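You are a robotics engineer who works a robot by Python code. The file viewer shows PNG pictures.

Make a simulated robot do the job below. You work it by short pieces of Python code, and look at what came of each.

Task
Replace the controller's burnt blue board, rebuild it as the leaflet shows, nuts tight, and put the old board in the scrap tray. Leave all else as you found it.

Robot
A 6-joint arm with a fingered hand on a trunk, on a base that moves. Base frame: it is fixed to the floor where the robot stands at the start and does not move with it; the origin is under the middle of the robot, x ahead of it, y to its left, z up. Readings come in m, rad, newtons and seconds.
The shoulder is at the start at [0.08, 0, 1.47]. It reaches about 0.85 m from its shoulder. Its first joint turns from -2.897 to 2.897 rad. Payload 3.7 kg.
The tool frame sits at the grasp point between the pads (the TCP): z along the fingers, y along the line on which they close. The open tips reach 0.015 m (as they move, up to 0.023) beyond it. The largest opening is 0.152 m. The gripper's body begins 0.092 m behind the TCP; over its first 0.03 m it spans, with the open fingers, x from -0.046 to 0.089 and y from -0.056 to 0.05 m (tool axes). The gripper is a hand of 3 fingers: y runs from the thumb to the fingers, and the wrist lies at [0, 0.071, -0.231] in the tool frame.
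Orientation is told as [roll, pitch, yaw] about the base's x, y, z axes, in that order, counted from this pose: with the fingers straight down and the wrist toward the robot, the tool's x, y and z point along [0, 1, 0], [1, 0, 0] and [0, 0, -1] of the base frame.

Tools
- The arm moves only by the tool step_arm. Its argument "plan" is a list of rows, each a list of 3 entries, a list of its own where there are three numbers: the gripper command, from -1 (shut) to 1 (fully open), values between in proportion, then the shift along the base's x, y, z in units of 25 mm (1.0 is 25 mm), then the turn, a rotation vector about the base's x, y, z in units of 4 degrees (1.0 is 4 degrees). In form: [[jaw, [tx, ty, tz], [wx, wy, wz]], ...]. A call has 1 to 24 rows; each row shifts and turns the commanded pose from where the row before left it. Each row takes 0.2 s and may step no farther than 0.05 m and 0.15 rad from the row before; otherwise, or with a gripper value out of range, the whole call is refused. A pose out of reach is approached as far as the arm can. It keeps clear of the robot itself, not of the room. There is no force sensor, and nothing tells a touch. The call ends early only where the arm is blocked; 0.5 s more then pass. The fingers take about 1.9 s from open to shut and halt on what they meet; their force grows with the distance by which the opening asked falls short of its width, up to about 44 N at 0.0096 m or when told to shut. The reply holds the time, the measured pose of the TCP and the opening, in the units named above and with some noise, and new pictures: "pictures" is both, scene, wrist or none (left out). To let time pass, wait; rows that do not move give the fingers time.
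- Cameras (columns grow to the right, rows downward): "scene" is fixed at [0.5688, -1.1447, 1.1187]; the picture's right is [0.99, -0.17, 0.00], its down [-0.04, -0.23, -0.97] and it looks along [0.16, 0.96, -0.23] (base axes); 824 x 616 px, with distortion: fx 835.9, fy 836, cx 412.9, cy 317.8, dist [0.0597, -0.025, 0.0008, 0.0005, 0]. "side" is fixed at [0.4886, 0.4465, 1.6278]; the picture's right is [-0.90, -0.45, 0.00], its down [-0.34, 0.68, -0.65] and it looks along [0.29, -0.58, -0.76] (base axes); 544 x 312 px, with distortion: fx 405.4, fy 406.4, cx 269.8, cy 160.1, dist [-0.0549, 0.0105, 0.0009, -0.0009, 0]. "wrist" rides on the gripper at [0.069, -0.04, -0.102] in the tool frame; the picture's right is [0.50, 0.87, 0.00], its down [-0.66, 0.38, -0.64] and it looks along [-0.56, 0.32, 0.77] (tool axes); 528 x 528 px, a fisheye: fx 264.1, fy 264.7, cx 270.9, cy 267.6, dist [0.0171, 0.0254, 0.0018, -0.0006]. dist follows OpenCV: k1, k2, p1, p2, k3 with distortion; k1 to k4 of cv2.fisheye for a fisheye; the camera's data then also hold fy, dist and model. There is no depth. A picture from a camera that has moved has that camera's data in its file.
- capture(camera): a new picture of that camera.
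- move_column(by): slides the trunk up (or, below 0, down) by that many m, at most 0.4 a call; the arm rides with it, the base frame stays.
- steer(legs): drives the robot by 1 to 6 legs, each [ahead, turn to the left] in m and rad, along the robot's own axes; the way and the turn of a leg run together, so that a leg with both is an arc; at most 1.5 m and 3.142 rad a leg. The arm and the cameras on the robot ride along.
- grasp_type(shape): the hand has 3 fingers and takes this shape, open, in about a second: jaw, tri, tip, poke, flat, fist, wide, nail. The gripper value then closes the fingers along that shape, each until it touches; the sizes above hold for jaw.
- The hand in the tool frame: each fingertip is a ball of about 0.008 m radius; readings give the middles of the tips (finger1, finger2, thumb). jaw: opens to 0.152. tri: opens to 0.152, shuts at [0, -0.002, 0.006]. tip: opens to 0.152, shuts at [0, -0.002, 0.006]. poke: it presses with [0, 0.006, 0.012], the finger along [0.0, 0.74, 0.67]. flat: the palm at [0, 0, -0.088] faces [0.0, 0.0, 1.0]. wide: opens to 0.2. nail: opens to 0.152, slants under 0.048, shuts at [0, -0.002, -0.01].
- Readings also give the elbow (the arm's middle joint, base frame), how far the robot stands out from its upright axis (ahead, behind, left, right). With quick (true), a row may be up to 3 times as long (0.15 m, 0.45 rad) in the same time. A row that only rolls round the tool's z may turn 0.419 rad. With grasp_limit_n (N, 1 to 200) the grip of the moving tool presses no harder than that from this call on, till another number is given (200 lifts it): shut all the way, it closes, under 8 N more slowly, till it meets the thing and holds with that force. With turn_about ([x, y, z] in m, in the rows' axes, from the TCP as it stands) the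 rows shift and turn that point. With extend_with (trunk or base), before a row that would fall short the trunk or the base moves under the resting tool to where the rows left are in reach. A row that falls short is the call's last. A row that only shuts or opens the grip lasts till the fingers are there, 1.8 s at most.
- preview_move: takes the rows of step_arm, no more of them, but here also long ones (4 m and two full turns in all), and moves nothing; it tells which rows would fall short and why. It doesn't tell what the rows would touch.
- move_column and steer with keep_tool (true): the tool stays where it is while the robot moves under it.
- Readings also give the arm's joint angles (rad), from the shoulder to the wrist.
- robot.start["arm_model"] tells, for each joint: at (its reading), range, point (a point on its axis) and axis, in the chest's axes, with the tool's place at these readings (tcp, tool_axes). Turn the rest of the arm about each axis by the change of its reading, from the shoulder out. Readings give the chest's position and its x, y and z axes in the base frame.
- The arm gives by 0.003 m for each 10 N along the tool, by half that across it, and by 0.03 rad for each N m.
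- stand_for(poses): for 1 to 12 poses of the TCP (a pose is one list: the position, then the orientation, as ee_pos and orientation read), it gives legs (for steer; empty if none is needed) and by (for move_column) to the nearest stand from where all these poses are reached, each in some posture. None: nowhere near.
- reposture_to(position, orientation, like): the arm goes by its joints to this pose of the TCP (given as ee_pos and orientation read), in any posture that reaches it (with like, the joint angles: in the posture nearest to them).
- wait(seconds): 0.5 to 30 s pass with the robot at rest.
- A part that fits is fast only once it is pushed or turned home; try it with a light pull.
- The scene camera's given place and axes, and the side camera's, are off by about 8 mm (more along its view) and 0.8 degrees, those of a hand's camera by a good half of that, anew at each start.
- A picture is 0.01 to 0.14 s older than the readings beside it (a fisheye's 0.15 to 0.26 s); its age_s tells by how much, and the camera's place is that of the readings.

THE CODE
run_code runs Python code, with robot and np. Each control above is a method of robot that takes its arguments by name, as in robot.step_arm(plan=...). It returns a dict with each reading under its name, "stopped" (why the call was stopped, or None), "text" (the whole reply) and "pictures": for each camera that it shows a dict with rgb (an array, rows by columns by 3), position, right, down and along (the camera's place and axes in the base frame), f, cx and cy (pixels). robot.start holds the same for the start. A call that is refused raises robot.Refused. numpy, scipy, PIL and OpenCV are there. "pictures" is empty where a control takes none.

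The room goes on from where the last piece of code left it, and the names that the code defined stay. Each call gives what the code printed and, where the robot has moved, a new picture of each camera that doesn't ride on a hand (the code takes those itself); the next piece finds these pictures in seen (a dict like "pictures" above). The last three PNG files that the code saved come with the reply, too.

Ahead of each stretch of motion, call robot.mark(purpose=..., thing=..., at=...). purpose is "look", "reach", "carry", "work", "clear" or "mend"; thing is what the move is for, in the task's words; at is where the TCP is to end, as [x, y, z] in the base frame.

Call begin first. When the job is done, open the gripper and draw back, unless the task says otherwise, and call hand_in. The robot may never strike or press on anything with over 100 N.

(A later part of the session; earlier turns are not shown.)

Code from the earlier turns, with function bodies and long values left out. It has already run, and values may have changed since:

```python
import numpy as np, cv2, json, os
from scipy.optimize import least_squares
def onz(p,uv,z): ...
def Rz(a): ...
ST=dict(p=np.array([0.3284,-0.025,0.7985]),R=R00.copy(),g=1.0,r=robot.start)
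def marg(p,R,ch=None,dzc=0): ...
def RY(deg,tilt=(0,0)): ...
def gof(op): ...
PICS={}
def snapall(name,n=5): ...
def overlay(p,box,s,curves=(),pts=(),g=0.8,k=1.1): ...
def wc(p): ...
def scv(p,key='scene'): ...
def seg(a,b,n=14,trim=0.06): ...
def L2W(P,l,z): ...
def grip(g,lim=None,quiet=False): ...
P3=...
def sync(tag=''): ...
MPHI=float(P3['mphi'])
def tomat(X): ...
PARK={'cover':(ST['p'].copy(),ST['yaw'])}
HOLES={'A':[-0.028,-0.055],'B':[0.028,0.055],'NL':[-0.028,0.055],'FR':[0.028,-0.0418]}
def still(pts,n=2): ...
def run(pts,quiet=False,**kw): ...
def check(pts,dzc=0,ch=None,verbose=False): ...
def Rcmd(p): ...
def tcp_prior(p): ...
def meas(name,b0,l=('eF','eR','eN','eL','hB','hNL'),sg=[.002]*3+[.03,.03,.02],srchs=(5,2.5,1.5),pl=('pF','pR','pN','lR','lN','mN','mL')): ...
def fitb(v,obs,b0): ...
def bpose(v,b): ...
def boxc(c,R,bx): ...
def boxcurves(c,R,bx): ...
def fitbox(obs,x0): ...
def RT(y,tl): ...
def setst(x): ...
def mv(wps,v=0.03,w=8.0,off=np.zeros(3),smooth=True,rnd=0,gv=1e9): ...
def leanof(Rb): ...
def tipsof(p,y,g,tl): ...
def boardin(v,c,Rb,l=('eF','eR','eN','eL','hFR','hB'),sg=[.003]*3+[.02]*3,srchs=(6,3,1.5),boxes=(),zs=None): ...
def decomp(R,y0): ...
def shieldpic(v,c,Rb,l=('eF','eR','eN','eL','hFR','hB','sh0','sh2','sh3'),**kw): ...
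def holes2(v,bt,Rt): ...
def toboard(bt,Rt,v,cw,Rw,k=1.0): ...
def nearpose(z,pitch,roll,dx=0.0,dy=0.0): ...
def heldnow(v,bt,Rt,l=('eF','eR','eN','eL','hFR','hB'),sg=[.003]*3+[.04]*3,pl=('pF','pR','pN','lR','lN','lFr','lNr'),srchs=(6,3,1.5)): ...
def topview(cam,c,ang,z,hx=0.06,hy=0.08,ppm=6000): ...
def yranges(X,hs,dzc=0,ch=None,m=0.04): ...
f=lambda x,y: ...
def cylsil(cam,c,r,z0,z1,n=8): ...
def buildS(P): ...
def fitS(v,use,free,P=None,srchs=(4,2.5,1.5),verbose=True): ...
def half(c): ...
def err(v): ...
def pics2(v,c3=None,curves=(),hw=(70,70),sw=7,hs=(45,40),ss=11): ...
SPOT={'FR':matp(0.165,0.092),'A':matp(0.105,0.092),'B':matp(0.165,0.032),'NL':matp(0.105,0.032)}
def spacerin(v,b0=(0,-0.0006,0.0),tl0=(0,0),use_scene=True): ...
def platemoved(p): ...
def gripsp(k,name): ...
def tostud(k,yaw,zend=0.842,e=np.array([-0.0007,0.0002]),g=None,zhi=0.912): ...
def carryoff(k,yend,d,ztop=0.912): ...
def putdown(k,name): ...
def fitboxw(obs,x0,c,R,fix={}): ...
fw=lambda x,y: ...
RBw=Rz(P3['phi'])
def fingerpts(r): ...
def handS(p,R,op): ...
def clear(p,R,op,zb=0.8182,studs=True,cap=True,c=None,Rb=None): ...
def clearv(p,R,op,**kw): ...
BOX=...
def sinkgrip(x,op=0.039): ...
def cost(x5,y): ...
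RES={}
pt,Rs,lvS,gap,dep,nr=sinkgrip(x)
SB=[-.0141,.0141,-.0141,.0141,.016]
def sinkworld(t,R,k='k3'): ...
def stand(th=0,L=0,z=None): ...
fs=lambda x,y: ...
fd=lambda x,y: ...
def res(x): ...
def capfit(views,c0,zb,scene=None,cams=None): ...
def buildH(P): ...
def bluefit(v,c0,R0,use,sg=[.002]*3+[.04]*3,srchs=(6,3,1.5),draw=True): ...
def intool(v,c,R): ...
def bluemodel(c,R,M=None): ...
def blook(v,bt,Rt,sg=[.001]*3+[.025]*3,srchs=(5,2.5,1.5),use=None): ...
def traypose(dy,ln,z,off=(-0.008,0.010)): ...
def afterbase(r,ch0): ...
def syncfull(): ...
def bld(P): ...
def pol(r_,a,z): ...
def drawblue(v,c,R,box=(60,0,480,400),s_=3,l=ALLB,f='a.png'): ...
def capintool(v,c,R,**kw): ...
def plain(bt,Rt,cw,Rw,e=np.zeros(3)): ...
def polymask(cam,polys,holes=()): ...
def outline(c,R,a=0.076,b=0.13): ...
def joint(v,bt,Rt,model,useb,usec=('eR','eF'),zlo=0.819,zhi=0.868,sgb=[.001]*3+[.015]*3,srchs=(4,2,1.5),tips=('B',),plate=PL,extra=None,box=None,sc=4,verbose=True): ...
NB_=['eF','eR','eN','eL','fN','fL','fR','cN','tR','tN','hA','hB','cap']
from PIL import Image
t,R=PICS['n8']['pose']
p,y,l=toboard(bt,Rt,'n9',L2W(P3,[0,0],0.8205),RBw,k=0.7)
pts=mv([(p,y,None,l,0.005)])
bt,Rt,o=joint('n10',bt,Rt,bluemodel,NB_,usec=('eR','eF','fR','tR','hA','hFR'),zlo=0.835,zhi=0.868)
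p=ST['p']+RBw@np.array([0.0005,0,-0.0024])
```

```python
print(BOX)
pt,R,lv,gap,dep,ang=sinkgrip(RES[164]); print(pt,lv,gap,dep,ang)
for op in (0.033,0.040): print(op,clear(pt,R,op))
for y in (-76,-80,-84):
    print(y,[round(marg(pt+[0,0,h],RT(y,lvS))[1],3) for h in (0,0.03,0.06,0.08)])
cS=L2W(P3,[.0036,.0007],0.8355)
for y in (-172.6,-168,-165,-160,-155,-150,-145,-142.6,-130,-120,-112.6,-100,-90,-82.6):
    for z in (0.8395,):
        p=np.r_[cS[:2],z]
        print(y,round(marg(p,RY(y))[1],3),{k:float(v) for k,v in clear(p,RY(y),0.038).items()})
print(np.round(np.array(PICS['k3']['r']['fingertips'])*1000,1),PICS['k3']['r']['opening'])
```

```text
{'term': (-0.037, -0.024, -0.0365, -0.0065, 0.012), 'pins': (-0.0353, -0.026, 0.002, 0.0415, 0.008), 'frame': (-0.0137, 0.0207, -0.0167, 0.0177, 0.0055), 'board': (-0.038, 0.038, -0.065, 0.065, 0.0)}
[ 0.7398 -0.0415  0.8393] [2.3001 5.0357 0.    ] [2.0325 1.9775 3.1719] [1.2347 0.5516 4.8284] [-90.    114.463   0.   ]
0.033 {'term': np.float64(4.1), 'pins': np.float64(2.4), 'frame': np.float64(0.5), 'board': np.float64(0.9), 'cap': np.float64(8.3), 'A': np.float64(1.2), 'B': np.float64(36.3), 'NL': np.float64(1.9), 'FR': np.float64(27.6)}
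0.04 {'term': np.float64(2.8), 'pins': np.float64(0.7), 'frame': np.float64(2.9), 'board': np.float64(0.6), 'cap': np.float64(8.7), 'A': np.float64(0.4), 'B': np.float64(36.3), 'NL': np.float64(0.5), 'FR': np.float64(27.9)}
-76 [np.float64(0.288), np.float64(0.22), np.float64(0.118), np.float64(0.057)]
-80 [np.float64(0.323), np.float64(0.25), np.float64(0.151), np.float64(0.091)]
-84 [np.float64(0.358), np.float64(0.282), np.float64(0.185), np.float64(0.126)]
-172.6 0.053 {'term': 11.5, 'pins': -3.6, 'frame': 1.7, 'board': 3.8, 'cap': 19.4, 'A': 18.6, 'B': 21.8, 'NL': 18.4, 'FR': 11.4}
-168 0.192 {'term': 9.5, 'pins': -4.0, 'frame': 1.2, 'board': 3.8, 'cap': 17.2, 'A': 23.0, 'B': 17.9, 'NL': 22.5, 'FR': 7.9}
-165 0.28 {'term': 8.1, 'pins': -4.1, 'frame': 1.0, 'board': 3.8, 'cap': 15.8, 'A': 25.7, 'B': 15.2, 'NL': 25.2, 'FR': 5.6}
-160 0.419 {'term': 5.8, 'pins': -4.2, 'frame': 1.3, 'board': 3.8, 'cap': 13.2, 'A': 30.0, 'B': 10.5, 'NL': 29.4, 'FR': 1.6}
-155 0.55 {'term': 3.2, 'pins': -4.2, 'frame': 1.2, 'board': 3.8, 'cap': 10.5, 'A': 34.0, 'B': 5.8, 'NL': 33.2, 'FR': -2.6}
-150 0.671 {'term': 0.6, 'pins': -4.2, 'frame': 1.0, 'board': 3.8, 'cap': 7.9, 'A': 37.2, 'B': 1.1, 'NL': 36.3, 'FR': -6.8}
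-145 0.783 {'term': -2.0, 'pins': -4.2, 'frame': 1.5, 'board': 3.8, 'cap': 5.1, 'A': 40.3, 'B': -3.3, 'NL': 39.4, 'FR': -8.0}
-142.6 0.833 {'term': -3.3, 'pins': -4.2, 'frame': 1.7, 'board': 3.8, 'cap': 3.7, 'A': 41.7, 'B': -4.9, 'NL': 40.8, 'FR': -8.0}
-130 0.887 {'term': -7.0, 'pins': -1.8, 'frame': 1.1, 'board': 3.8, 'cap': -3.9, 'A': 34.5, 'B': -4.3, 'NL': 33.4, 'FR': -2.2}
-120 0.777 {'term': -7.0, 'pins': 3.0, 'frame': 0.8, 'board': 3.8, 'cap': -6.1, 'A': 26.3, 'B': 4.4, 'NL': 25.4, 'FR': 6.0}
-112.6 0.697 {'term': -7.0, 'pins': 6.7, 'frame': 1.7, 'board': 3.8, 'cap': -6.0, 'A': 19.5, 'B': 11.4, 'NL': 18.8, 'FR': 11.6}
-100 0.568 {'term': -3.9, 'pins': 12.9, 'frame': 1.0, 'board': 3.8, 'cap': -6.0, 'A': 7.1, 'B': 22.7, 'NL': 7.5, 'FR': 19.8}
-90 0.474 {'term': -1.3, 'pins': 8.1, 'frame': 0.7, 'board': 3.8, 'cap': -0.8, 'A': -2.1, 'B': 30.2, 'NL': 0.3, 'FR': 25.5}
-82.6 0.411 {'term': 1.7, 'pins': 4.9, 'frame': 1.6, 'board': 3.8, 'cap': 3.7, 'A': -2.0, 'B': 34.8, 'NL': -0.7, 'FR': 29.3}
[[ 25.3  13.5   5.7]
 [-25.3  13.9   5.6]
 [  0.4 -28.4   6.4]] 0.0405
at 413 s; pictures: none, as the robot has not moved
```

```python
from scipy.optimize import minimize
def clearf(p,R,op):
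    S=handS(p,R,op); L=(S[:,:3]-np.r_[P3['c'],0.8182])@RBw; o={}
    for k,(x0,x1,y0,y1,h) in BOX.items():
        q=np.clip(L,[x0,y0,-0.0016],[x1,y1,h]); o[k]=np.min(np.linalg.norm(L-q,axis=1)-S[:,3])*1000
    def cyl(L,xy_,r,top):
        dr=np.maximum(np.linalg.norm(L[:,:2]-xy_,axis=1)-r,0); return np.min(np.hypot(dr,np.maximum(L[:,2]-top,0))-S[:,3])*1000
    o['cap']=cyl(L,[.003,.0422],0.006,0.018); Ls=(S[:,:3]-np.r_[P3['c'],0])@RBw
    for k,z in(('A',.8775),('B',.8775),('NL',.873),('FR',.873)): o[k]=min(cyl(Ls,HOLES[k],0.003,z-0.002),cyl(Ls,HOLES[k],0.0017,z))
    return o
RES2={}
for y in (-169,-166,-163,-76):
    def cost(v):
        x=np.r_[v[:3],y,v[3:]]; pt,R,lv,gap,dep,ang=sinkgrip(x,0.033)
        c=min(min(clearf(pt,R,op).values()) for op in (0.033,0.038))
        return -min(c,dep.min()-0.5)+2*np.ptp(gap)+0.02*np.hypot(*v[3:])
    best=None
    for v0 in ([3.6,0.7,2,0,0],[3.6,2,2,2,5],[3.6,2,2,4,6],[2,2,2,0,5]):
        r=minimize(cost,v0,method='Nelder-Mead',options=dict(maxiter=1500,initial_simplex=np.array(v0)+np.r_[np.zeros((1,5)),np.eye(5)*1.5]))
        if best is None or r.fun<best.fun: best=r
    x=np.r_[best.x[:3],y,best.x[3:]]; RES2[y]=x; pt,R,lv,gap,dep,ang=sinkgrip(x,0.033)
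    print(y,np.round(x,1),'gap',np.round(gap,1),'dep',np.round(dep,1),'ang',np.round(ang),'marg',[round(marg(pt+[0,0,h],R)[1],2) for h in(0,0.07)])
    for op in(0.033,0.038): print('   ',{k:round(float(v),1) for k,v in clearf(pt,R,op).items()})
```

```text
-169 [   4.1    3.8    2.1 -169.     4.1    4.8] gap [-0.8 -0.8 -0.8] dep [ 4.  -0.5  2.9] ang [-90. 180.  20.] marg [np.float64(0.25), np.float64(0.15)]
    {'term': 12.6, 'pins': -0.4, 'frame': -0.3, 'board': 1.2, 'cap': 16.4, 'A': 25.7, 'B': 19.5, 'NL': 20.5, 'FR': 5.7}
    {'term': 13.5, 'pins': -1.0, 'frame': 1.8, 'board': 1.1, 'cap': 17.1, 'A': 25.6, 'B': 19.1, 'NL': 20.3, 'FR': 5.9}
-166 [   4.5    3.7    3.  -166.     0.9    8. ] gap [-0.8 -0.8 -0.8] dep [ 3.7 -0.3  5.5] ang [-90. 180.  29.] marg [np.float64(0.27), np.float64(0.17)]
    {'term': 11.0, 'pins': -0.3, 'frame': -0.8, 'board': -0.3, 'cap': 15.2, 'A': 30.9, 'B': 16.8, 'NL': 20.5, 'FR': 0.6}
    {'term': 12.0, 'pins': -0.8, 'frame': 0.4, 'board': -0.5, 'cap': 15.8, 'A': 30.6, 'B': 16.6, 'NL': 20.2, 'FR': 0.9}
-163 [   5.     3.4    1.7 -163.     0.2    5.4] gap [-0.6 -0.6 -0.6] dep [ 2.2 -0.5  3.4] ang [-90. 180.  34.] marg [np.float64(0.33), np.float64(0.24)]
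    {'term': 9.3, 'pins': -0.2, 'frame': 0.4, 'board': 1.9, 'cap': 14.6, 'A': 32.4, 'B': 14.1, 'NL': 23.1, 'FR': -1.0}
    {'term': 10.1, 'pins': -1.0, 'frame': 2.1, 'board': 1.8, 'cap': 15.1, 'A': 32.2, 'B': 14.0, 'NL': 23.0, 'FR': -0.7}
-76 [  0.8   1.7   1.5 -76.   -0.1   3.9] gap [-0.6 -0.6 -0.6] dep [3.2 0.8 0.6] ang [  0. -90. 117.] marg [np.float64(0.34), np.float64(0.09)]
    {'term': 3.4, 'pins': 1.7, 'frame': 0.5, 'board': 2.3, 'cap': 9.4, 'A': 0.6, 'B': 36.3, 'NL': 1.1, 'FR': 28.8}
    {'term': 2.4, 'pins': 0.5, 'frame': 2.7, 'board': 2.2, 'cap': 9.5, 'A': 0.1, 'B': 36.3, 'NL': 0.1, 'FR': 28.9}
at 413 s; pictures: none, as the robot has not moved
```

```python
print(SPOT)
p=PICS['n11']; cs=scv(p)
overlay(cs,(230,390,410,490),6,[]).save('a.png')
```

```text
{'FR': array([ 0.6682, -0.333 ,  0.    ]), 'A': array([ 0.6126, -0.3104,  0.    ]), 'B': array([ 0.6908, -0.2775,  0.    ]), 'NL': array([ 0.6353, -0.2548,  0.    ])}
at 413 s; pictures: a.png
```

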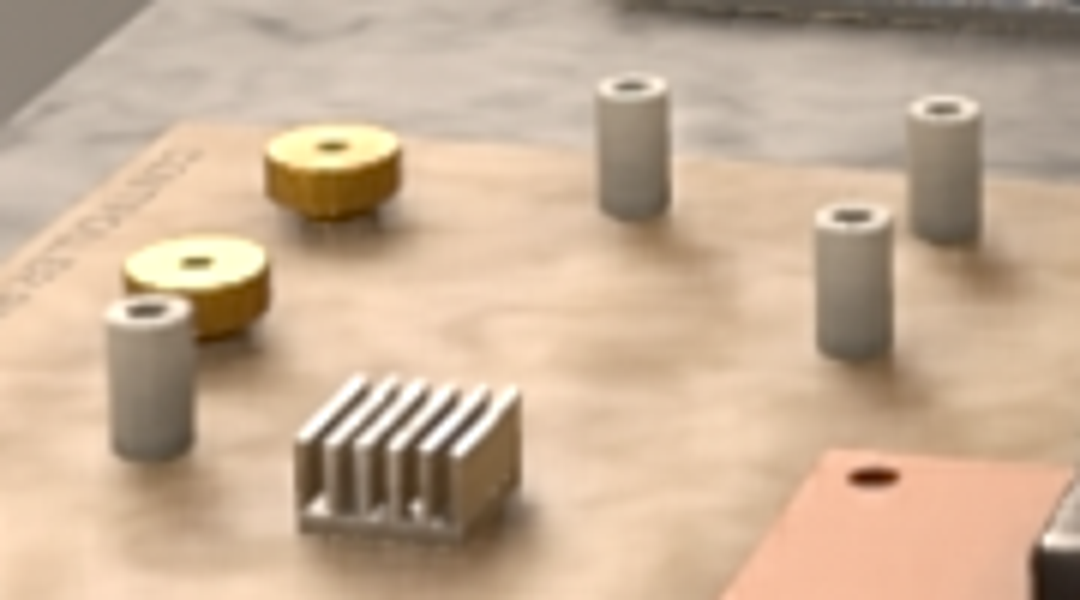

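```python
f=lambda u,v:np.array([230+(u+.5)/6-.5,390+(v+.5)/6-.5])
SPW={}
for k,uv in dict(NL=(632,86),B=(943,108),FR=(852,215),A=(147,310)).items():
    SPW[k]=onz(cs,f(*uv),0.830); print(k,SPW[k],SPOT[k],tomat(SPW[k]))
for k,uv in dict(nA=(333,147),nB=(197,262)).items(): print(k,onz(cs,f(*uv),0.820))
cor=[onz(cs,f(*uv),0.822) for uv in ((296,437),(464,452),(523,389),(353,376))]; print(np.array(cor),np.mean(cor,0),[np.linalg.norm(cor[i]-cor[i-1]) for i in range(4)],np.degrees(MPHI))
t,R=PARK['sink'][0],RT(74,PARK['sink'][2]); c,Rs=sinkworld(t,R); print(c,leanof(Rs))
t3,R3=PICS['k3']['pose']; print(t3,decomp(R3,164),PICS['k3']['cmd'])
print([k for k in PICS if k.startswith('k')])
for k in PICS:
    if k.startswith('k'): print(k,PICS[k]['cmd'],PICS[k]['r']['opening'],PICS[k].get('pose',[0])[0])
```

```text
NL [ 0.6344 -0.2519  0.83  ] [ 0.6353 -0.2548  0.    ] [0.1031 0.0296 0.83  ]
B [ 0.69   -0.2741  0.83  ] [ 0.6908 -0.2775  0.    ] [0.163  0.0292 0.83  ]
FR [ 0.6668 -0.329   0.83  ] [ 0.6682 -0.333   0.    ] [0.1621 0.0888 0.83  ]
A [ 0.5475 -0.3552  0.83  ] [ 0.6126 -0.3104  0.    ] [0.0616 0.1581 0.83  ]
nA [ 0.5789 -0.2483  0.82  ]
nB [ 0.5547 -0.3061  0.82  ]
[[ 0.571  -0.3942  0.822 ]
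 [ 0.5968 -0.4049  0.822 ]
 [ 0.6073 -0.38    0.822 ]
 [ 0.5803 -0.3697  0.822 ]] [ 0.5888 -0.3872  0.822 ] [np.float64(0.026274173254873422), np.float64(0.027920727751658474), np.float64(0.026972596668385668), np.float64(0.02885181597216657)] -22.18544614456488
[ 0.5901 -0.3907  0.806 ] (array([ 0.1246,  0.1036, -0.    ]), np.float64(-112.70850501434877))
[ 0.7405 -0.0424  0.8393] (np.float64(164.12644626384372), array([ 2.393 ,  4.9163, -0.    ])) (array([ 0.7401, -0.0415,  0.8381]), 164.0, -0.4736842105263158, array([2.3001, 5.0357, 0.    ]))
['k0', 'k1', 'k3', 'k4', 'k5', 'k6']
k0 (array([ 0.7367, -0.0416,  0.8976]), 157.4, -0.44736842105263147, array([0., 0., 0.])) 0.0434 [ 0.7369 -0.0418  0.8992]
k1 (array([ 0.7381, -0.0418,  0.838 ]), 157.4, -0.4736842105263158, array([0., 0., 0.])) 0.038 [ 0.7407 -0.0424  0.8429]
k3 (array([ 0.7401, -0.0415,  0.8381]), 164.0, -0.4736842105263158, array([2.3001, 5.0357, 0.    ])) 0.0405 [ 0.7405 -0.0424  0.8393]
k4 (array([ 0.7401, -0.0415,  0.8541]), 164.0, -0.6052631578947368, array([2.3001, 5.0357, 0.    ])) 0.0318 [ 0.7404 -0.0416  0.8547]
k5 (array([ 0.5908, -0.3906,  0.8258]), 74.0, -0.6052631578947368, array([ 5.0357, -2.3001,  0.    ])) 0.0321 0
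k6 (array([ 0.5908, -0.3906,  0.8258]), 74.0, -0.4473684210526315, array([ 5.0357, -2.3001,  0.    ])) 0.0427 0
at 413 s; pictures: none, as the robot has not moved
```

```python
def cylclear(p,R,op,c,r,top):
    S=handS(p,R,op); dr=np.maximum(np.linalg.norm(S[:,:2]-c[:2],axis=1)-r,0); return round(float(np.min(np.hypot(dr,np.maximum(S[:,2]-top,0))-S[:,3]))*1000,1)
cSk=np.array([0.5895,-0.389,0.806])
pt,R,lv,gap,dep,ang=sinkgrip(RES[164]); c0=L2W(P3,[.0036,.0007],0.8195); bS=R.T@(c0-pt); RS=R.T@RBw   # sink bottom centre in tool for thumb-far grip
for rot,y in ((-90,-166),(90,-106)):
    Rw=Rz(np.radians(rot))@RBw; lvm=Rz(np.radians(rot))@lvS; Rn=RT(y,lvm); pn=cSk+Rz(np.radians(rot))@(pt-c0)
    print(rot,pn,lvm,[cylclear(pn,Rn,op,SPW['A'],0.007,0.830) for op in(0.033,0.038,0.042)],marg(pn,Rn)[1],marg(pn+[0,0,0.1],Rn)[1])
for y in RES:
    pt_,R_,lv_,gap,dep,ang=sinkgrip(RES[y],0.033); Q=Rz(np.radians(-90))
    print(y,np.round(RES[y],1),np.round(dep,1),{k:round(float(v),1) for k,v in clearf(pt_,R_,0.037).items()},cylclear(cSk+Q@(pt_-c0),Q@R_,0.040,SPW['A'],0.007,0.830))
Image.fromarray(PICS['k6']['rgb']).resize((1056,1056)).save('a.png')
Image.fromarray(PICS['k4']['rgb']).resize((1056,1056)).save('b.png')
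```

```text
-90 [ 0.591  -0.3882  0.8258] [ 5.0357 -2.3001  0.    ] [5.5, 4.4, 3.1] 0.24400800328795658 0.38248684866914884
90 [ 0.588  -0.3898  0.8258] [-5.0357  2.3001  0.    ] [26.1, 26.2, 26.3] 0.060518064230959956 -0.0572619067678275
150 [  4.1  -2.5   0.9 150.   -2.9   2. ] [-0.6  1.7  1.6] {'term': 0.6, 'pins': 8.7, 'frame': 0.8, 'board': 3.7, 'cap': 1.0, 'A': 1.0, 'B': 29.8, 'NL': 1.0, 'FR': 22.2} 4.0
154 [  3.5   0.    2.7 154.   -1.5   4.4] [1.2 2.4 4.5] {'term': 1.1, 'pins': 6.2, 'frame': 1.7, 'board': 0.8, 'cap': 1.9, 'A': 1.2, 'B': 31.8, 'NL': 1.0, 'FR': 26.7} 4.9
157.4 [  2.3   0.7   2.2 157.4  -0.5   5.5] [0.8 1.2 4.5] {'term': 1.2, 'pins': 4.0, 'frame': 2.6, 'board': 0.7, 'cap': 4.6, 'A': 1.1, 'B': 34.9, 'NL': 1.2, 'FR': 29.1} 4.5
161 [  1.6   1.3   2.1 161.   -0.1   5.8] [1.  0.8 4.6] {'term': 2.1, 'pins': 2.3, 'frame': 2.0, 'board': 0.7, 'cap': 7.2, 'A': 1.1, 'B': 37.7, 'NL': 1.1, 'FR': 29.3} 4.0
164 [  1.7   1.8   2.2 164.    0.2   5.5] [1.3 0.7 4.5] {'term': 3.4, 'pins': 1.4, 'frame': 1.9, 'board': 0.7, 'cap': 8.6, 'A': 0.8, 'B': 36.3, 'NL': 1.1, 'FR': 27.8} 4.0
167 [  2.5   2.4   2.5 167.    0.8   4.9] [2.  0.9 4.5] {'term': 5.4, 'pins': 1.1, 'frame': 2.1, 'board': 0.8, 'cap': 9.3, 'A': 1.8, 'B': 34.1, 'NL': 1.8, 'FR': 25.4} 3.5
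170 [  2.9   2.9   2.2 170.    1.1   5.5] [2.  0.3 4.4] {'term': 7.3, 'pins': 1.0, 'frame': 2.3, 'board': 0.8, 'cap': 10.4, 'A': 5.0, 'B': 31.9, 'NL': 3.5, 'FR': 22.8} 3.9
172 [  3.1   3.2   2.  172.    1.3   5.9] [ 1.9 -0.1  4.3] {'term': 8.4, 'pins': 0.9, 'frame': 2.4, 'board': 0.8, 'cap': 11.1, 'A': 7.2, 'B': 30.5, 'NL': 4.7, 'FR': 21.1} 4.3
at 413 s; pictures: a.png, b.png
```

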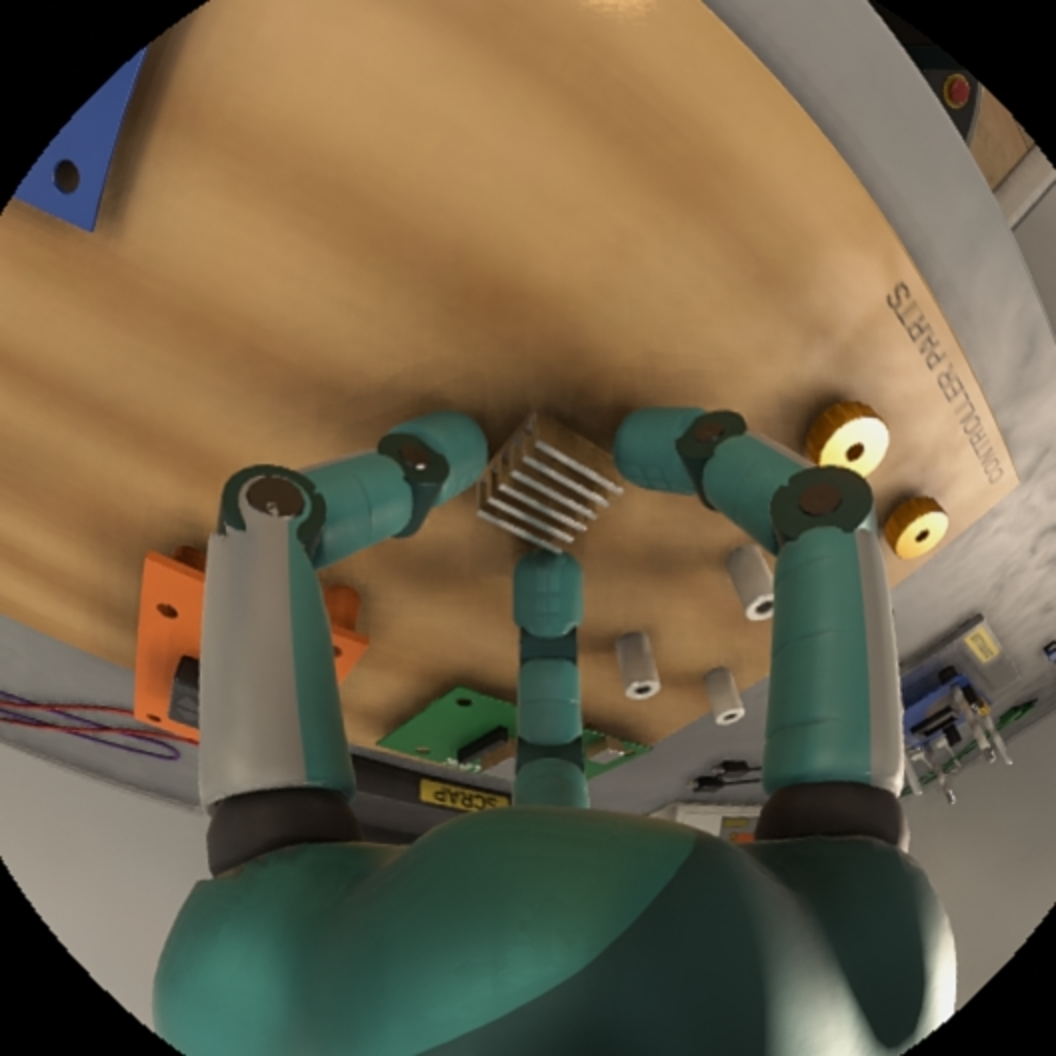

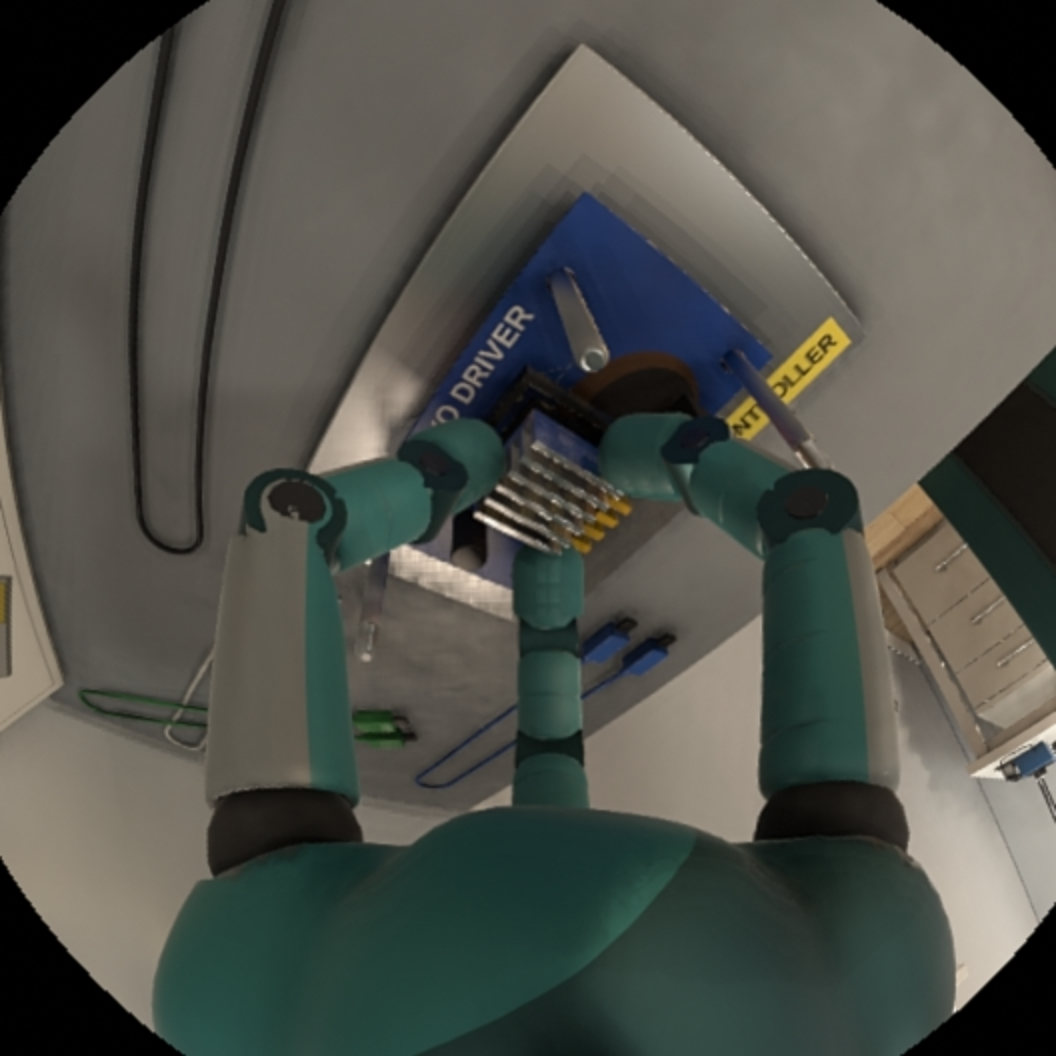

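```python
XG=RES[167].copy(); ptG,RG,lvG,_,_,_=sinkgrip(XG); c0=L2W(P3,[.0036,.0007],0.8195)
Q90=Rz(np.radians(-90)); pG=cSk+Q90@(ptG-c0); lvM=Q90@lvG; print(pG,lvM)
sync()
p0=ST['p'].copy()
robot.mark(purpose='clear',thing='new blue board',at=[float(p0[0]),float(p0[1]),0.9])
pts1=mv([(np.r_[p0[:2],0.905],None,None,None,0.014)],smooth=False)
pts=mv([(np.r_[p0[:2],0.915],None,None,None,0.014),(np.r_[p0[:2]*0.6+pG[:2]*0.4,0.918],-135,gof(0.034),lvM*0.4,0.04),(pG+[0,0,0.035],-163,gof(0.040),lvM,0.04)],rnd=0.9,w=8)
print(check(pts),len(pts)); 
for x in pts[:10]: print(np.round(x[0],4),round(x[1],1))
i=5
run(pts[:i],quiet=True) if False else None
robot.mark(purpose='reach',thing='heat sink',at=[float(a) for a in pG])
run(still(pts,3)); sync()
snapall('s0')
overlay(wc('s0'),(180,130,400,350),5,[]).save('a.png')
```

```text
[ 0.5913 -0.3891  0.8255] [ 4.2088 -2.5893  0.    ]
sync  [-0.   0.3 -1. ]
0.439 18
[ 0.7564 -0.0038  0.8414] -110.7
[ 0.7564 -0.0038  0.8549] -110.7
[ 0.7564 -0.0038  0.8684] -110.7
[ 0.7564 -0.0038  0.882 ] -110.7
[ 0.7564 -0.0038  0.8955] -110.7
[ 0.7551 -0.0069  0.9079] -111.2
[ 0.747  -0.0257  0.9147] -114.2
[ 0.7327 -0.0592  0.9161] -119.4
[ 0.7174 -0.0947  0.9168] -125.0
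[ 0.7022 -0.1302  0.9173] -130.6
t 416.8 cmd [ 0.5913 -0.3891  0.8605] -163.0 | d(mm) [-0.8  0.4  1.5] ori [  -2.6    4.1 -163.1] open 0.0388 stop None chest z 1.4756
at 417 s; pictures: scene, side, a.png
```

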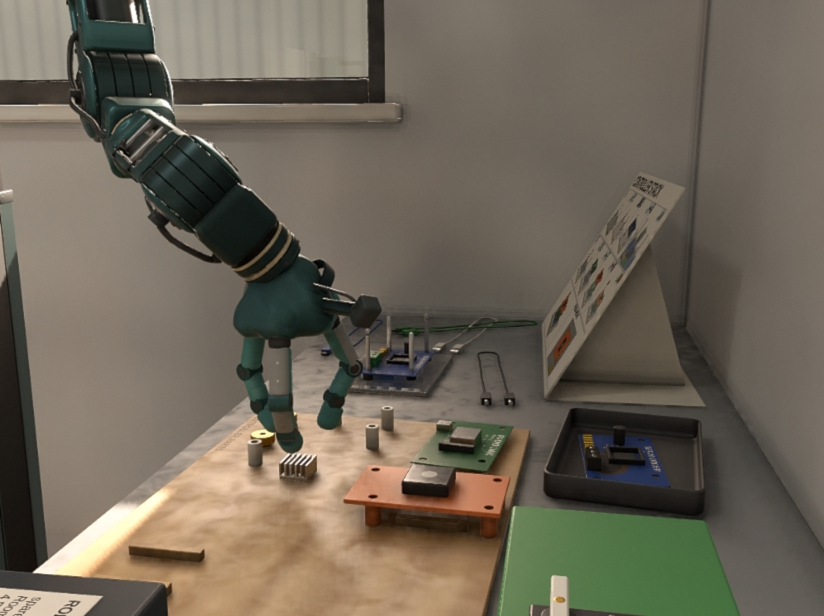

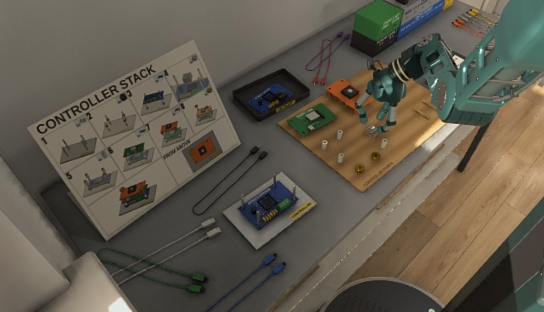

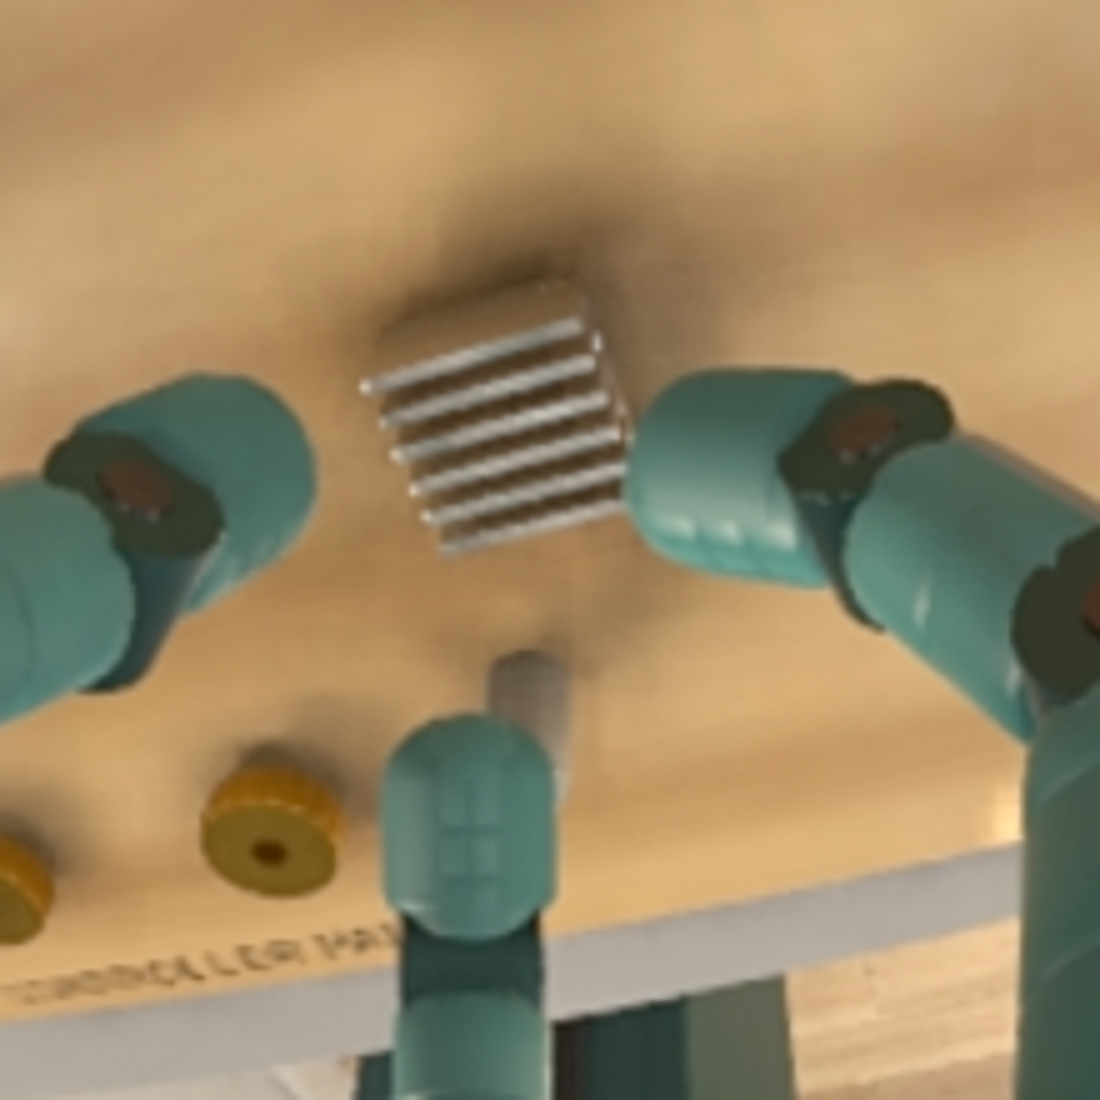

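```python
from scipy.ndimage import map_coordinates, gaussian_filter
FT=0.0016; FY=np.linspace(-0.014+FT/2,0.014-FT/2,6)
def sinkmodel(c,R):
    "c = bottom centre; fins along x"
    B={}; W=lambda *a:c+R@np.array(a)
    for i,y in enumerate(FY): B['f%d'%i]=seg(W(-.014,y,.016),W(.014,y,.016),10,0.0)
    for nm,(a,b) in dict(bF=((.014,-.014),(.014,.014)),bN=((-.014,-.014),(-.014,.014)),bL=((-.014,.014),(.014,.014)),bR=((-.014,-.014),(.014,-.014))).items():
        B[nm]=seg(W(*a,0),W(*b,0),10,0.0); B['t'+nm[1]]=seg(W(*a,.016),W(*b,.016),10,0.0)
    for nm,a in dict(vFL=(.014,.014),vFR=(.014,-.014),vNL=(-.014,.014),vNR=(-.014,-.014)).items(): B[nm]=seg(W(*a,0),W(*a,.016),6,0.0)
    return B
cw=wc('s0'); f=lambda u,v:np.array([180+(u+.5)/5-.5,130+(v+.5)/5-.5])
Lp=np.array([onz(cw,f(*u),0.822) for u in [(362,386),(381,423),(394,455),(411,491),(424,517),(440,550)]]); Rp=np.array([onz(cw,f(*u),0.822) for u in [(583,323),(596,360),(607,397),(621,432)]])
print(Lp,Rp); print(np.linalg.norm(Lp[:4]-Rp,axis=1),np.linalg.norm(Lp[0]-Lp[5]))
def res(x):
    R=Rz(x[2]); c=np.r_[x[:2],0.822]
    # fins along sink x (pointing to world right = image right); image top = far side = sink +y
    return np.r_[[ (c+R@[-.014,FY[5-i],0]-Lp[i])[:2] for i in range(6)],[(c+R@[.014,FY[5-i],0]-Rp[i])[:2] for i in range(4)]].ravel()*1000
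r=least_squares(res,[0.59,-0.389,np.radians(-112.6)]); print(r.x[:2],np.degrees(r.x[2]),np.round(r.fun,1))
cS0=np.r_[r.x[:2],0.806]; RS0=Rz(r.x[2]); B=sinkmodel(cS0,RS0)
overlay(cw,(230,160,330,260),10,[B[k][0] for k in B if k[0] in 'fb']).save('a.png')
overlay(scv('s0'),(265,435,330,490),14,[B[k][0] for k in B if k[0] in 'fb']).save('b.png')
print(tcp_prior(PICS['s0'])[0]-ST['p'])
print(onz(cw,f(528,650),0.806))
```

```text
[[ 0.6075 -0.3815  0.822 ]
 [ 0.6022 -0.3795  0.822 ]
 [ 0.5978 -0.3775  0.822 ]
 [ 0.5924 -0.3753  0.822 ]
 [ 0.5884 -0.3738  0.822 ]
 [ 0.5832 -0.3718  0.822 ]] [[ 0.5962 -0.4078  0.822 ]
 [ 0.5914 -0.4058  0.822 ]
 [ 0.5866 -0.4036  0.822 ]
 [ 0.5816 -0.4018  0.822 ]]
[0.0287 0.0285 0.0284 0.0286] 0.026239911244091307
[ 0.5897 -0.3896] -113.00459739023343 [-0.2 -0.4  0.2 -0.3 -0.2 -0.3  0.3 -0.4 -0.5  0.2 -0.2  0.2  0.2  0.2  0.1  0.3  0.1  0.1  0.2  0.3]
[-0.0004  0.0005  0.0008]
[ 0.5534 -0.3606  0.806 ]
at 417 s; pictures: a.png, b.png
```

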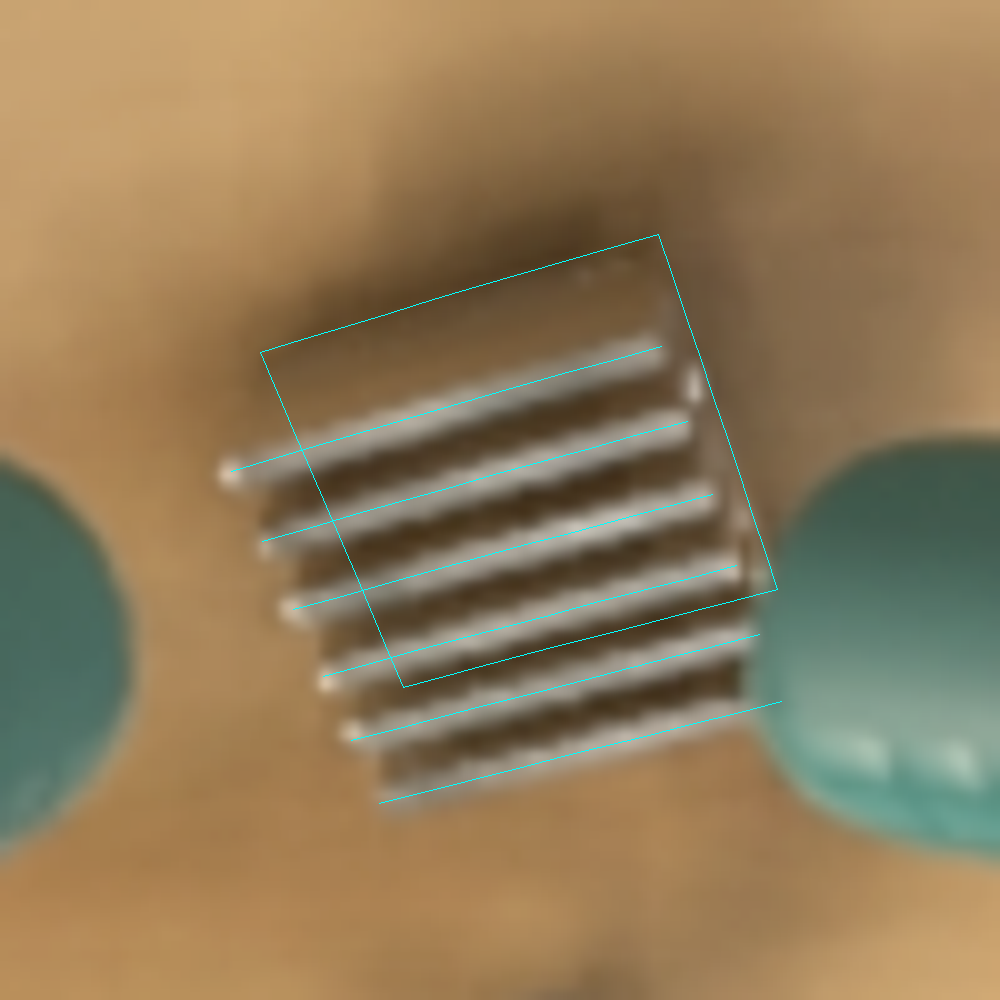

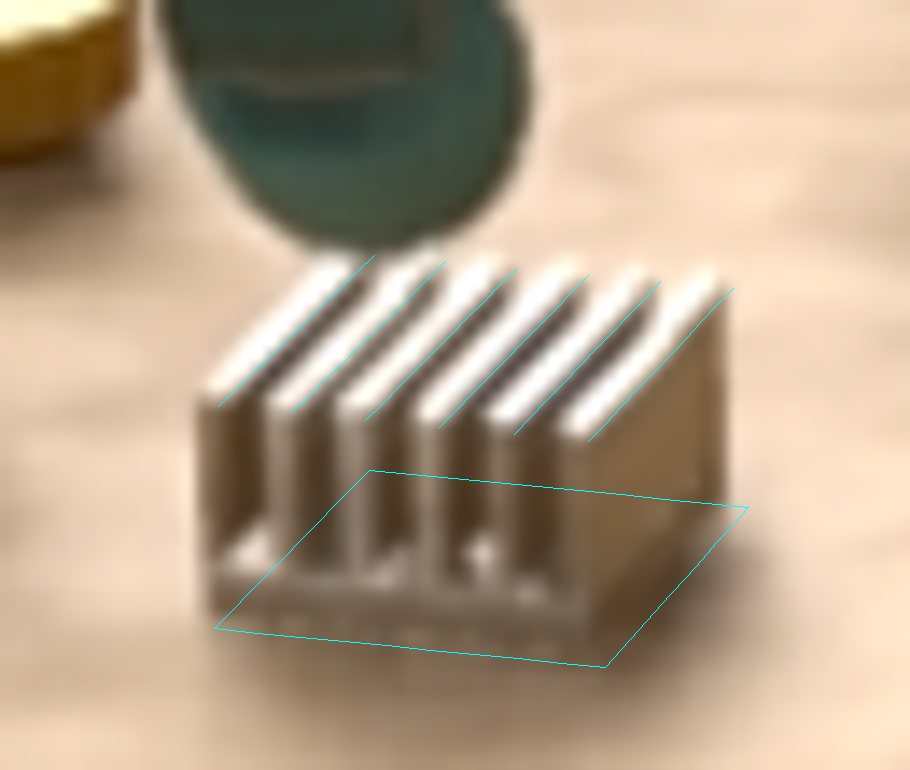

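```python
RES3={}
for y in (164,167,170):
    def ev(v):
        x=np.r_[v[:3],y,v[3:]]; pt,R,lv,gap,dep,ang=sinkgrip(x,0.033)
        S=handS(pt,R,0.035); low=(np.min(S[:,2]-S[:,3])-0.8195)*1000
        C=[clearf(pt+[0,0,0.0012],R,op) for op in (0.033,0.038)]
        return x,gap,dep,low,C
    def cost(v):
        x,gap,dep,low,C=ev(v); c=min(min(c.values()) for c in C)
        return -min(c,dep.min()*1.0)+2*np.ptp(gap)+5*max(-low,0)
    best=None
    for v0 in ([2,2,2,0,4],[2.5,2.4,2,1,3],[1,2,2,0,3]):
        r=minimize(cost,v0,method='Nelder-Mead',options=dict(maxiter=800,initial_simplex=np.array(v0)+np.r_[np.zeros((1,5)),np.eye(5)*1.0]))
        if best is None or r.fun<best.fun: best=r
    x,gap,dep,low,C=ev(best.x); RES3[y]=x
    print(y,np.round(x,1),'gap',np.round(gap,1),'dep',np.round(dep,1),'low',round(low,1))
    for c in C: print('   ',{k:round(float(v),1) for k,v in c.items()})
```

```text
164 [  0.8   1.7   1.9 164.   -0.2   4.4] gap [-0.6 -0.6 -0.6] dep [1.  0.8 3.7] low 0.4
    {'term': 3.5, 'pins': 2.2, 'frame': 0.8, 'board': 2.9, 'cap': 9.4, 'A': 1.7, 'B': 36.3, 'NL': 1.7, 'FR': 28.7}
    {'term': 2.5, 'pins': 1.2, 'frame': 3.0, 'board': 2.8, 'cap': 9.4, 'A': 0.8, 'B': 36.3, 'NL': 0.8, 'FR': 28.8}
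167 [  1.    2.1   2.1 167.    0.8   4.2] gap [-0.6 -0.6 -0.6] dep [1.8 0.7 3.8] low 0.3
    {'term': 4.9, 'pins': 1.7, 'frame': 0.7, 'board': 2.8, 'cap': 10.6, 'A': 1.1, 'B': 34.2, 'NL': 3.3, 'FR': 26.7}
    {'term': 4.0, 'pins': 0.7, 'frame': 2.9, 'board': 2.7, 'cap': 10.7, 'A': 0.7, 'B': 34.2, 'NL': 2.4, 'FR': 27.0}
170 [  1.3   2.5   1.9 170.    0.8   4.4] gap [-0.6 -0.6 -0.6] dep [1.7 0.4 3.7] low 0.4
    {'term': 6.5, 'pins': 1.4, 'frame': 0.6, 'board': 2.9, 'cap': 11.7, 'A': 3.5, 'B': 32.1, 'NL': 4.5, 'FR': 24.5}
    {'term': 5.7, 'pins': 0.4, 'frame': 2.7, 'board': 2.8, 'cap': 11.9, 'A': 3.0, 'B': 32.0, 'NL': 3.6, 'FR': 24.7}
at 417 s; pictures: none, as the robot has not moved
```

```python
XG=np.array([1.2,2.3,2.25,168.5,0.8,4.3]); ptG,RG,lvG,gap,dep,ang=sinkgrip(XG,0.033); print(gap,dep)
Q=RS0@RBw.T; pG=cS0+Q@(ptG-c0); lvM=Q@lvG; yG=168.5-240+np.degrees(np.arctan2(Q[1,0],Q[0,0])); print(pG,yG,lvM,cylclear(pG,RT(yG,lvM),0.04,SPW['A'],0.007,0.83))
e=tcp_prior(PICS['s0'])[0]-ST['p']; pc=pG-e*[1,1,0.6]
run(still(mv([(pc+[0,0,0.016],yG,None,lvM,0.01),(pc,yG,None,lvM,0.006)]),2))
snapall('s1')
cw=wc('s1'); B=sinkmodel(cS0,RS0)
overlay(cw,(210,180,350,320),7,[B[k][0] for k in B if k[0] in 'fb']).save('a.png')
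print(tcp_prior(PICS['s1'])[0]-pG, ST['r']['fingertips'])
overlay(scv('s1'),(235,405,345,495),10,[]).save('b.png')
```

```text
[-0.5211 -0.6275 -0.5226] [1.9779 0.7852 3.9869]
[ 0.5918 -0.3884  0.8257] -161.91547976485228 [ 3.6454 -2.4168  0.    ] 3.5
t 418.5 cmd [ 0.5923 -0.3889  0.8253] -161.9 | d(mm) [-0.4 -0.1  0.4] ori [  -2.1    3.8 -162.1] open 0.0388 stop None chest z 1.4756
[ 0.0004 -0.0002 -0.0002] [[0.0238, 0.014, 0.0062], [-0.0244, 0.0143, 0.0062], [-0.0002, -0.0285, 0.0066]]
at 419 s; pictures: scene, side, a.png, b.png
```

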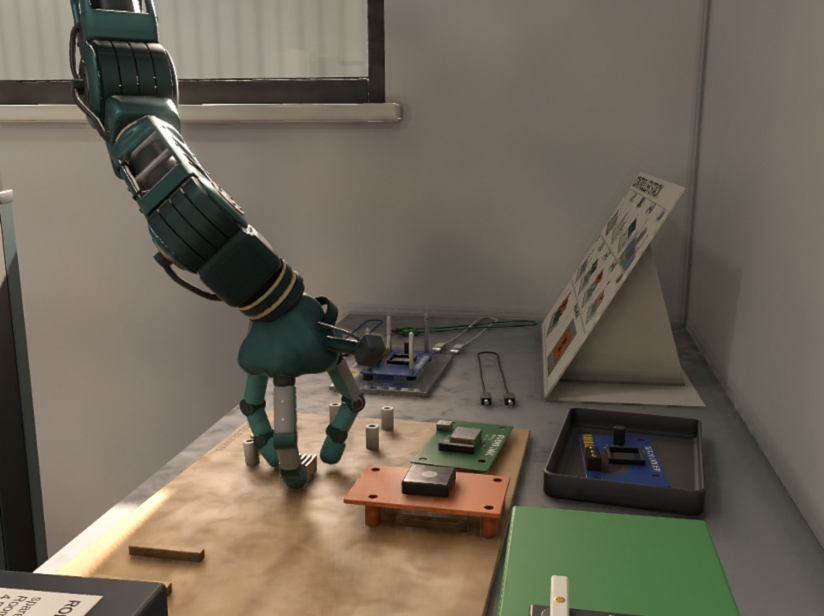

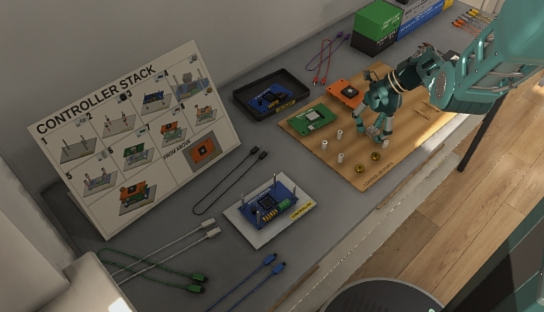

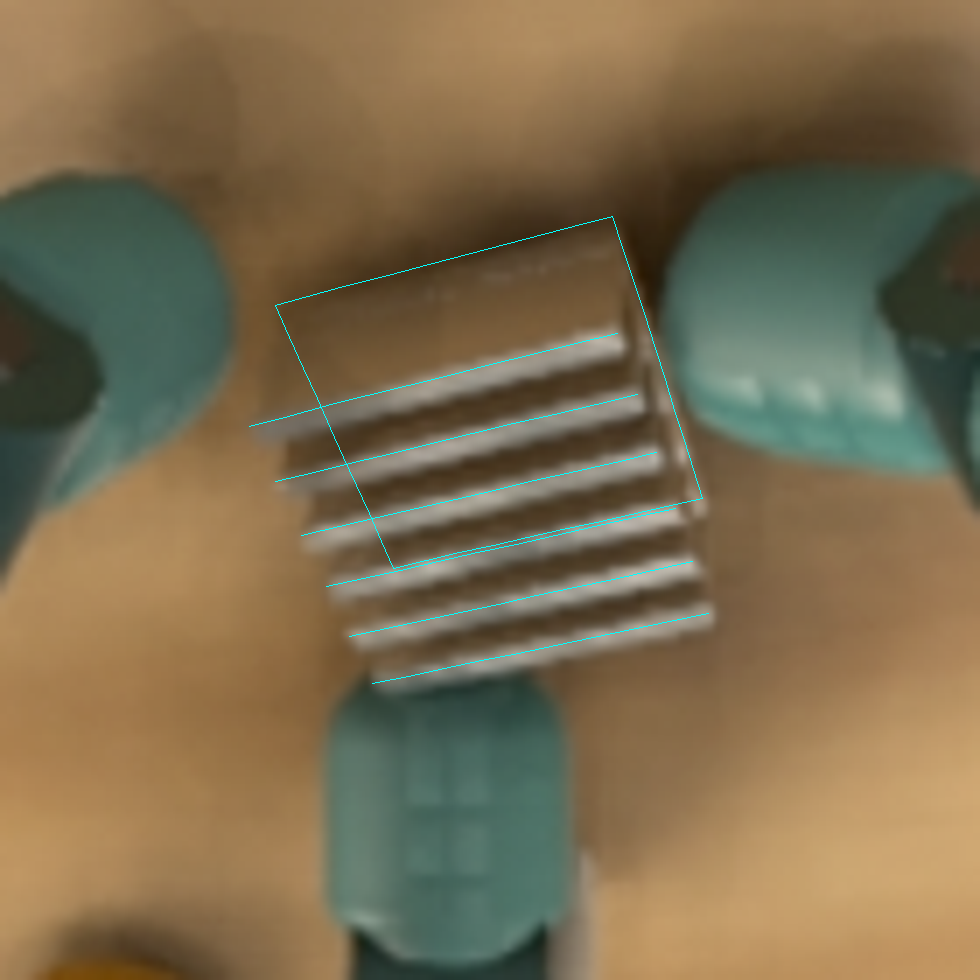

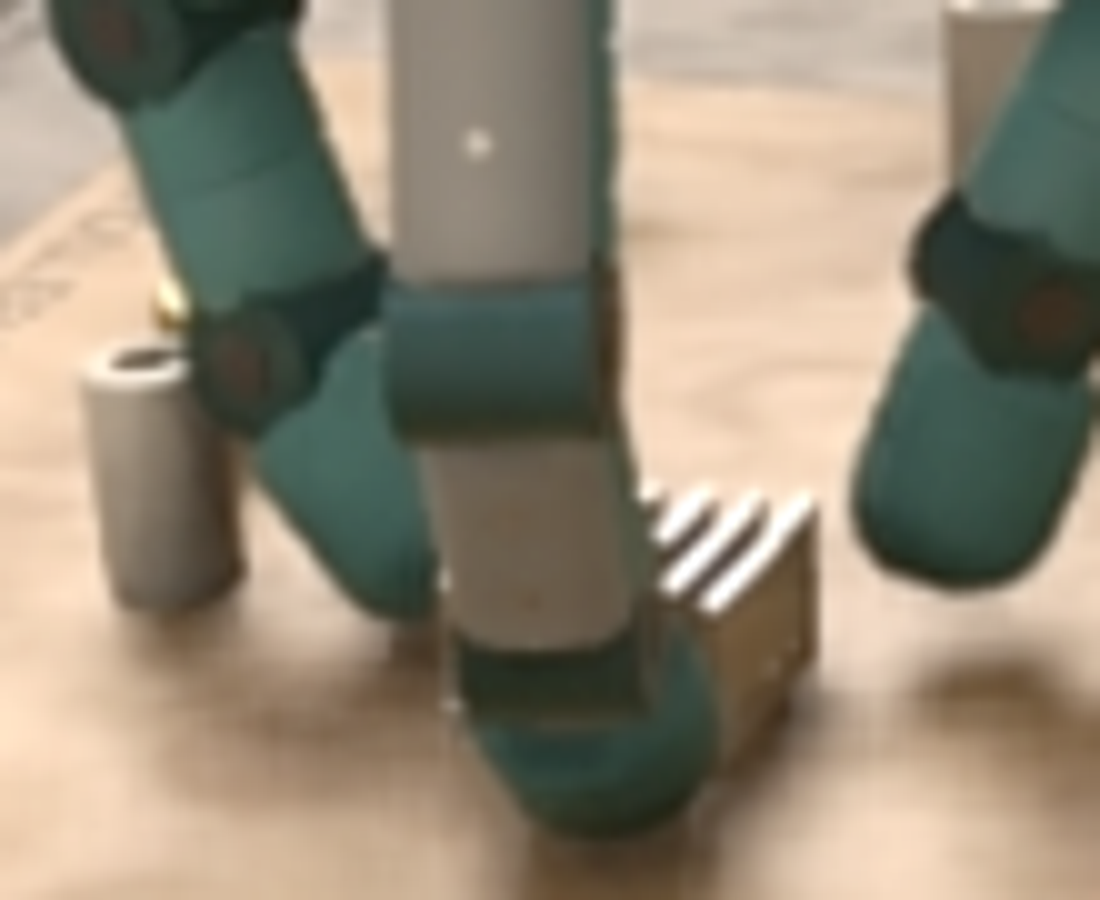

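```python
r=grip(gof(0.030),5)
run(still([(ST['p'],ST['yaw'],ST['g'],ST['tilt'])],1))
snapall('s2')
cw=wc('s2')
overlay(cw,(210,180,350,320),7,[B[k][0] for k in B if k[0] in 'fb']).save('a.png')
print(tcp_prior(PICS['s2'])[0]-pG, ST['r']['fingertips'])
overlay(scv('s2'),(235,405,345,495),10,[]).save('b.png')
```

```text
t 419.5 cmd [ 0.5923 -0.3889  0.8253] -161.9 | d(mm) [-0.5  0.   0.3] ori [  -2.2    3.8 -162.2] open 0.033 stop None chest z 1.4756
t 420.4 cmd [ 0.5923 -0.3889  0.8253] -161.9 | d(mm) [-0.4 -0.1  0.4] ori [  -2.2    3.8 -162.2] open 0.0324 stop None chest z 1.4756
[ 0.0004 -0.0002 -0.0003] [[0.0204, 0.0105, 0.006], [-0.0206, 0.0122, 0.0066], [0.0004, -0.0239, 0.006]]
at 420 s; pictures: scene, side, a.png, b.png
```

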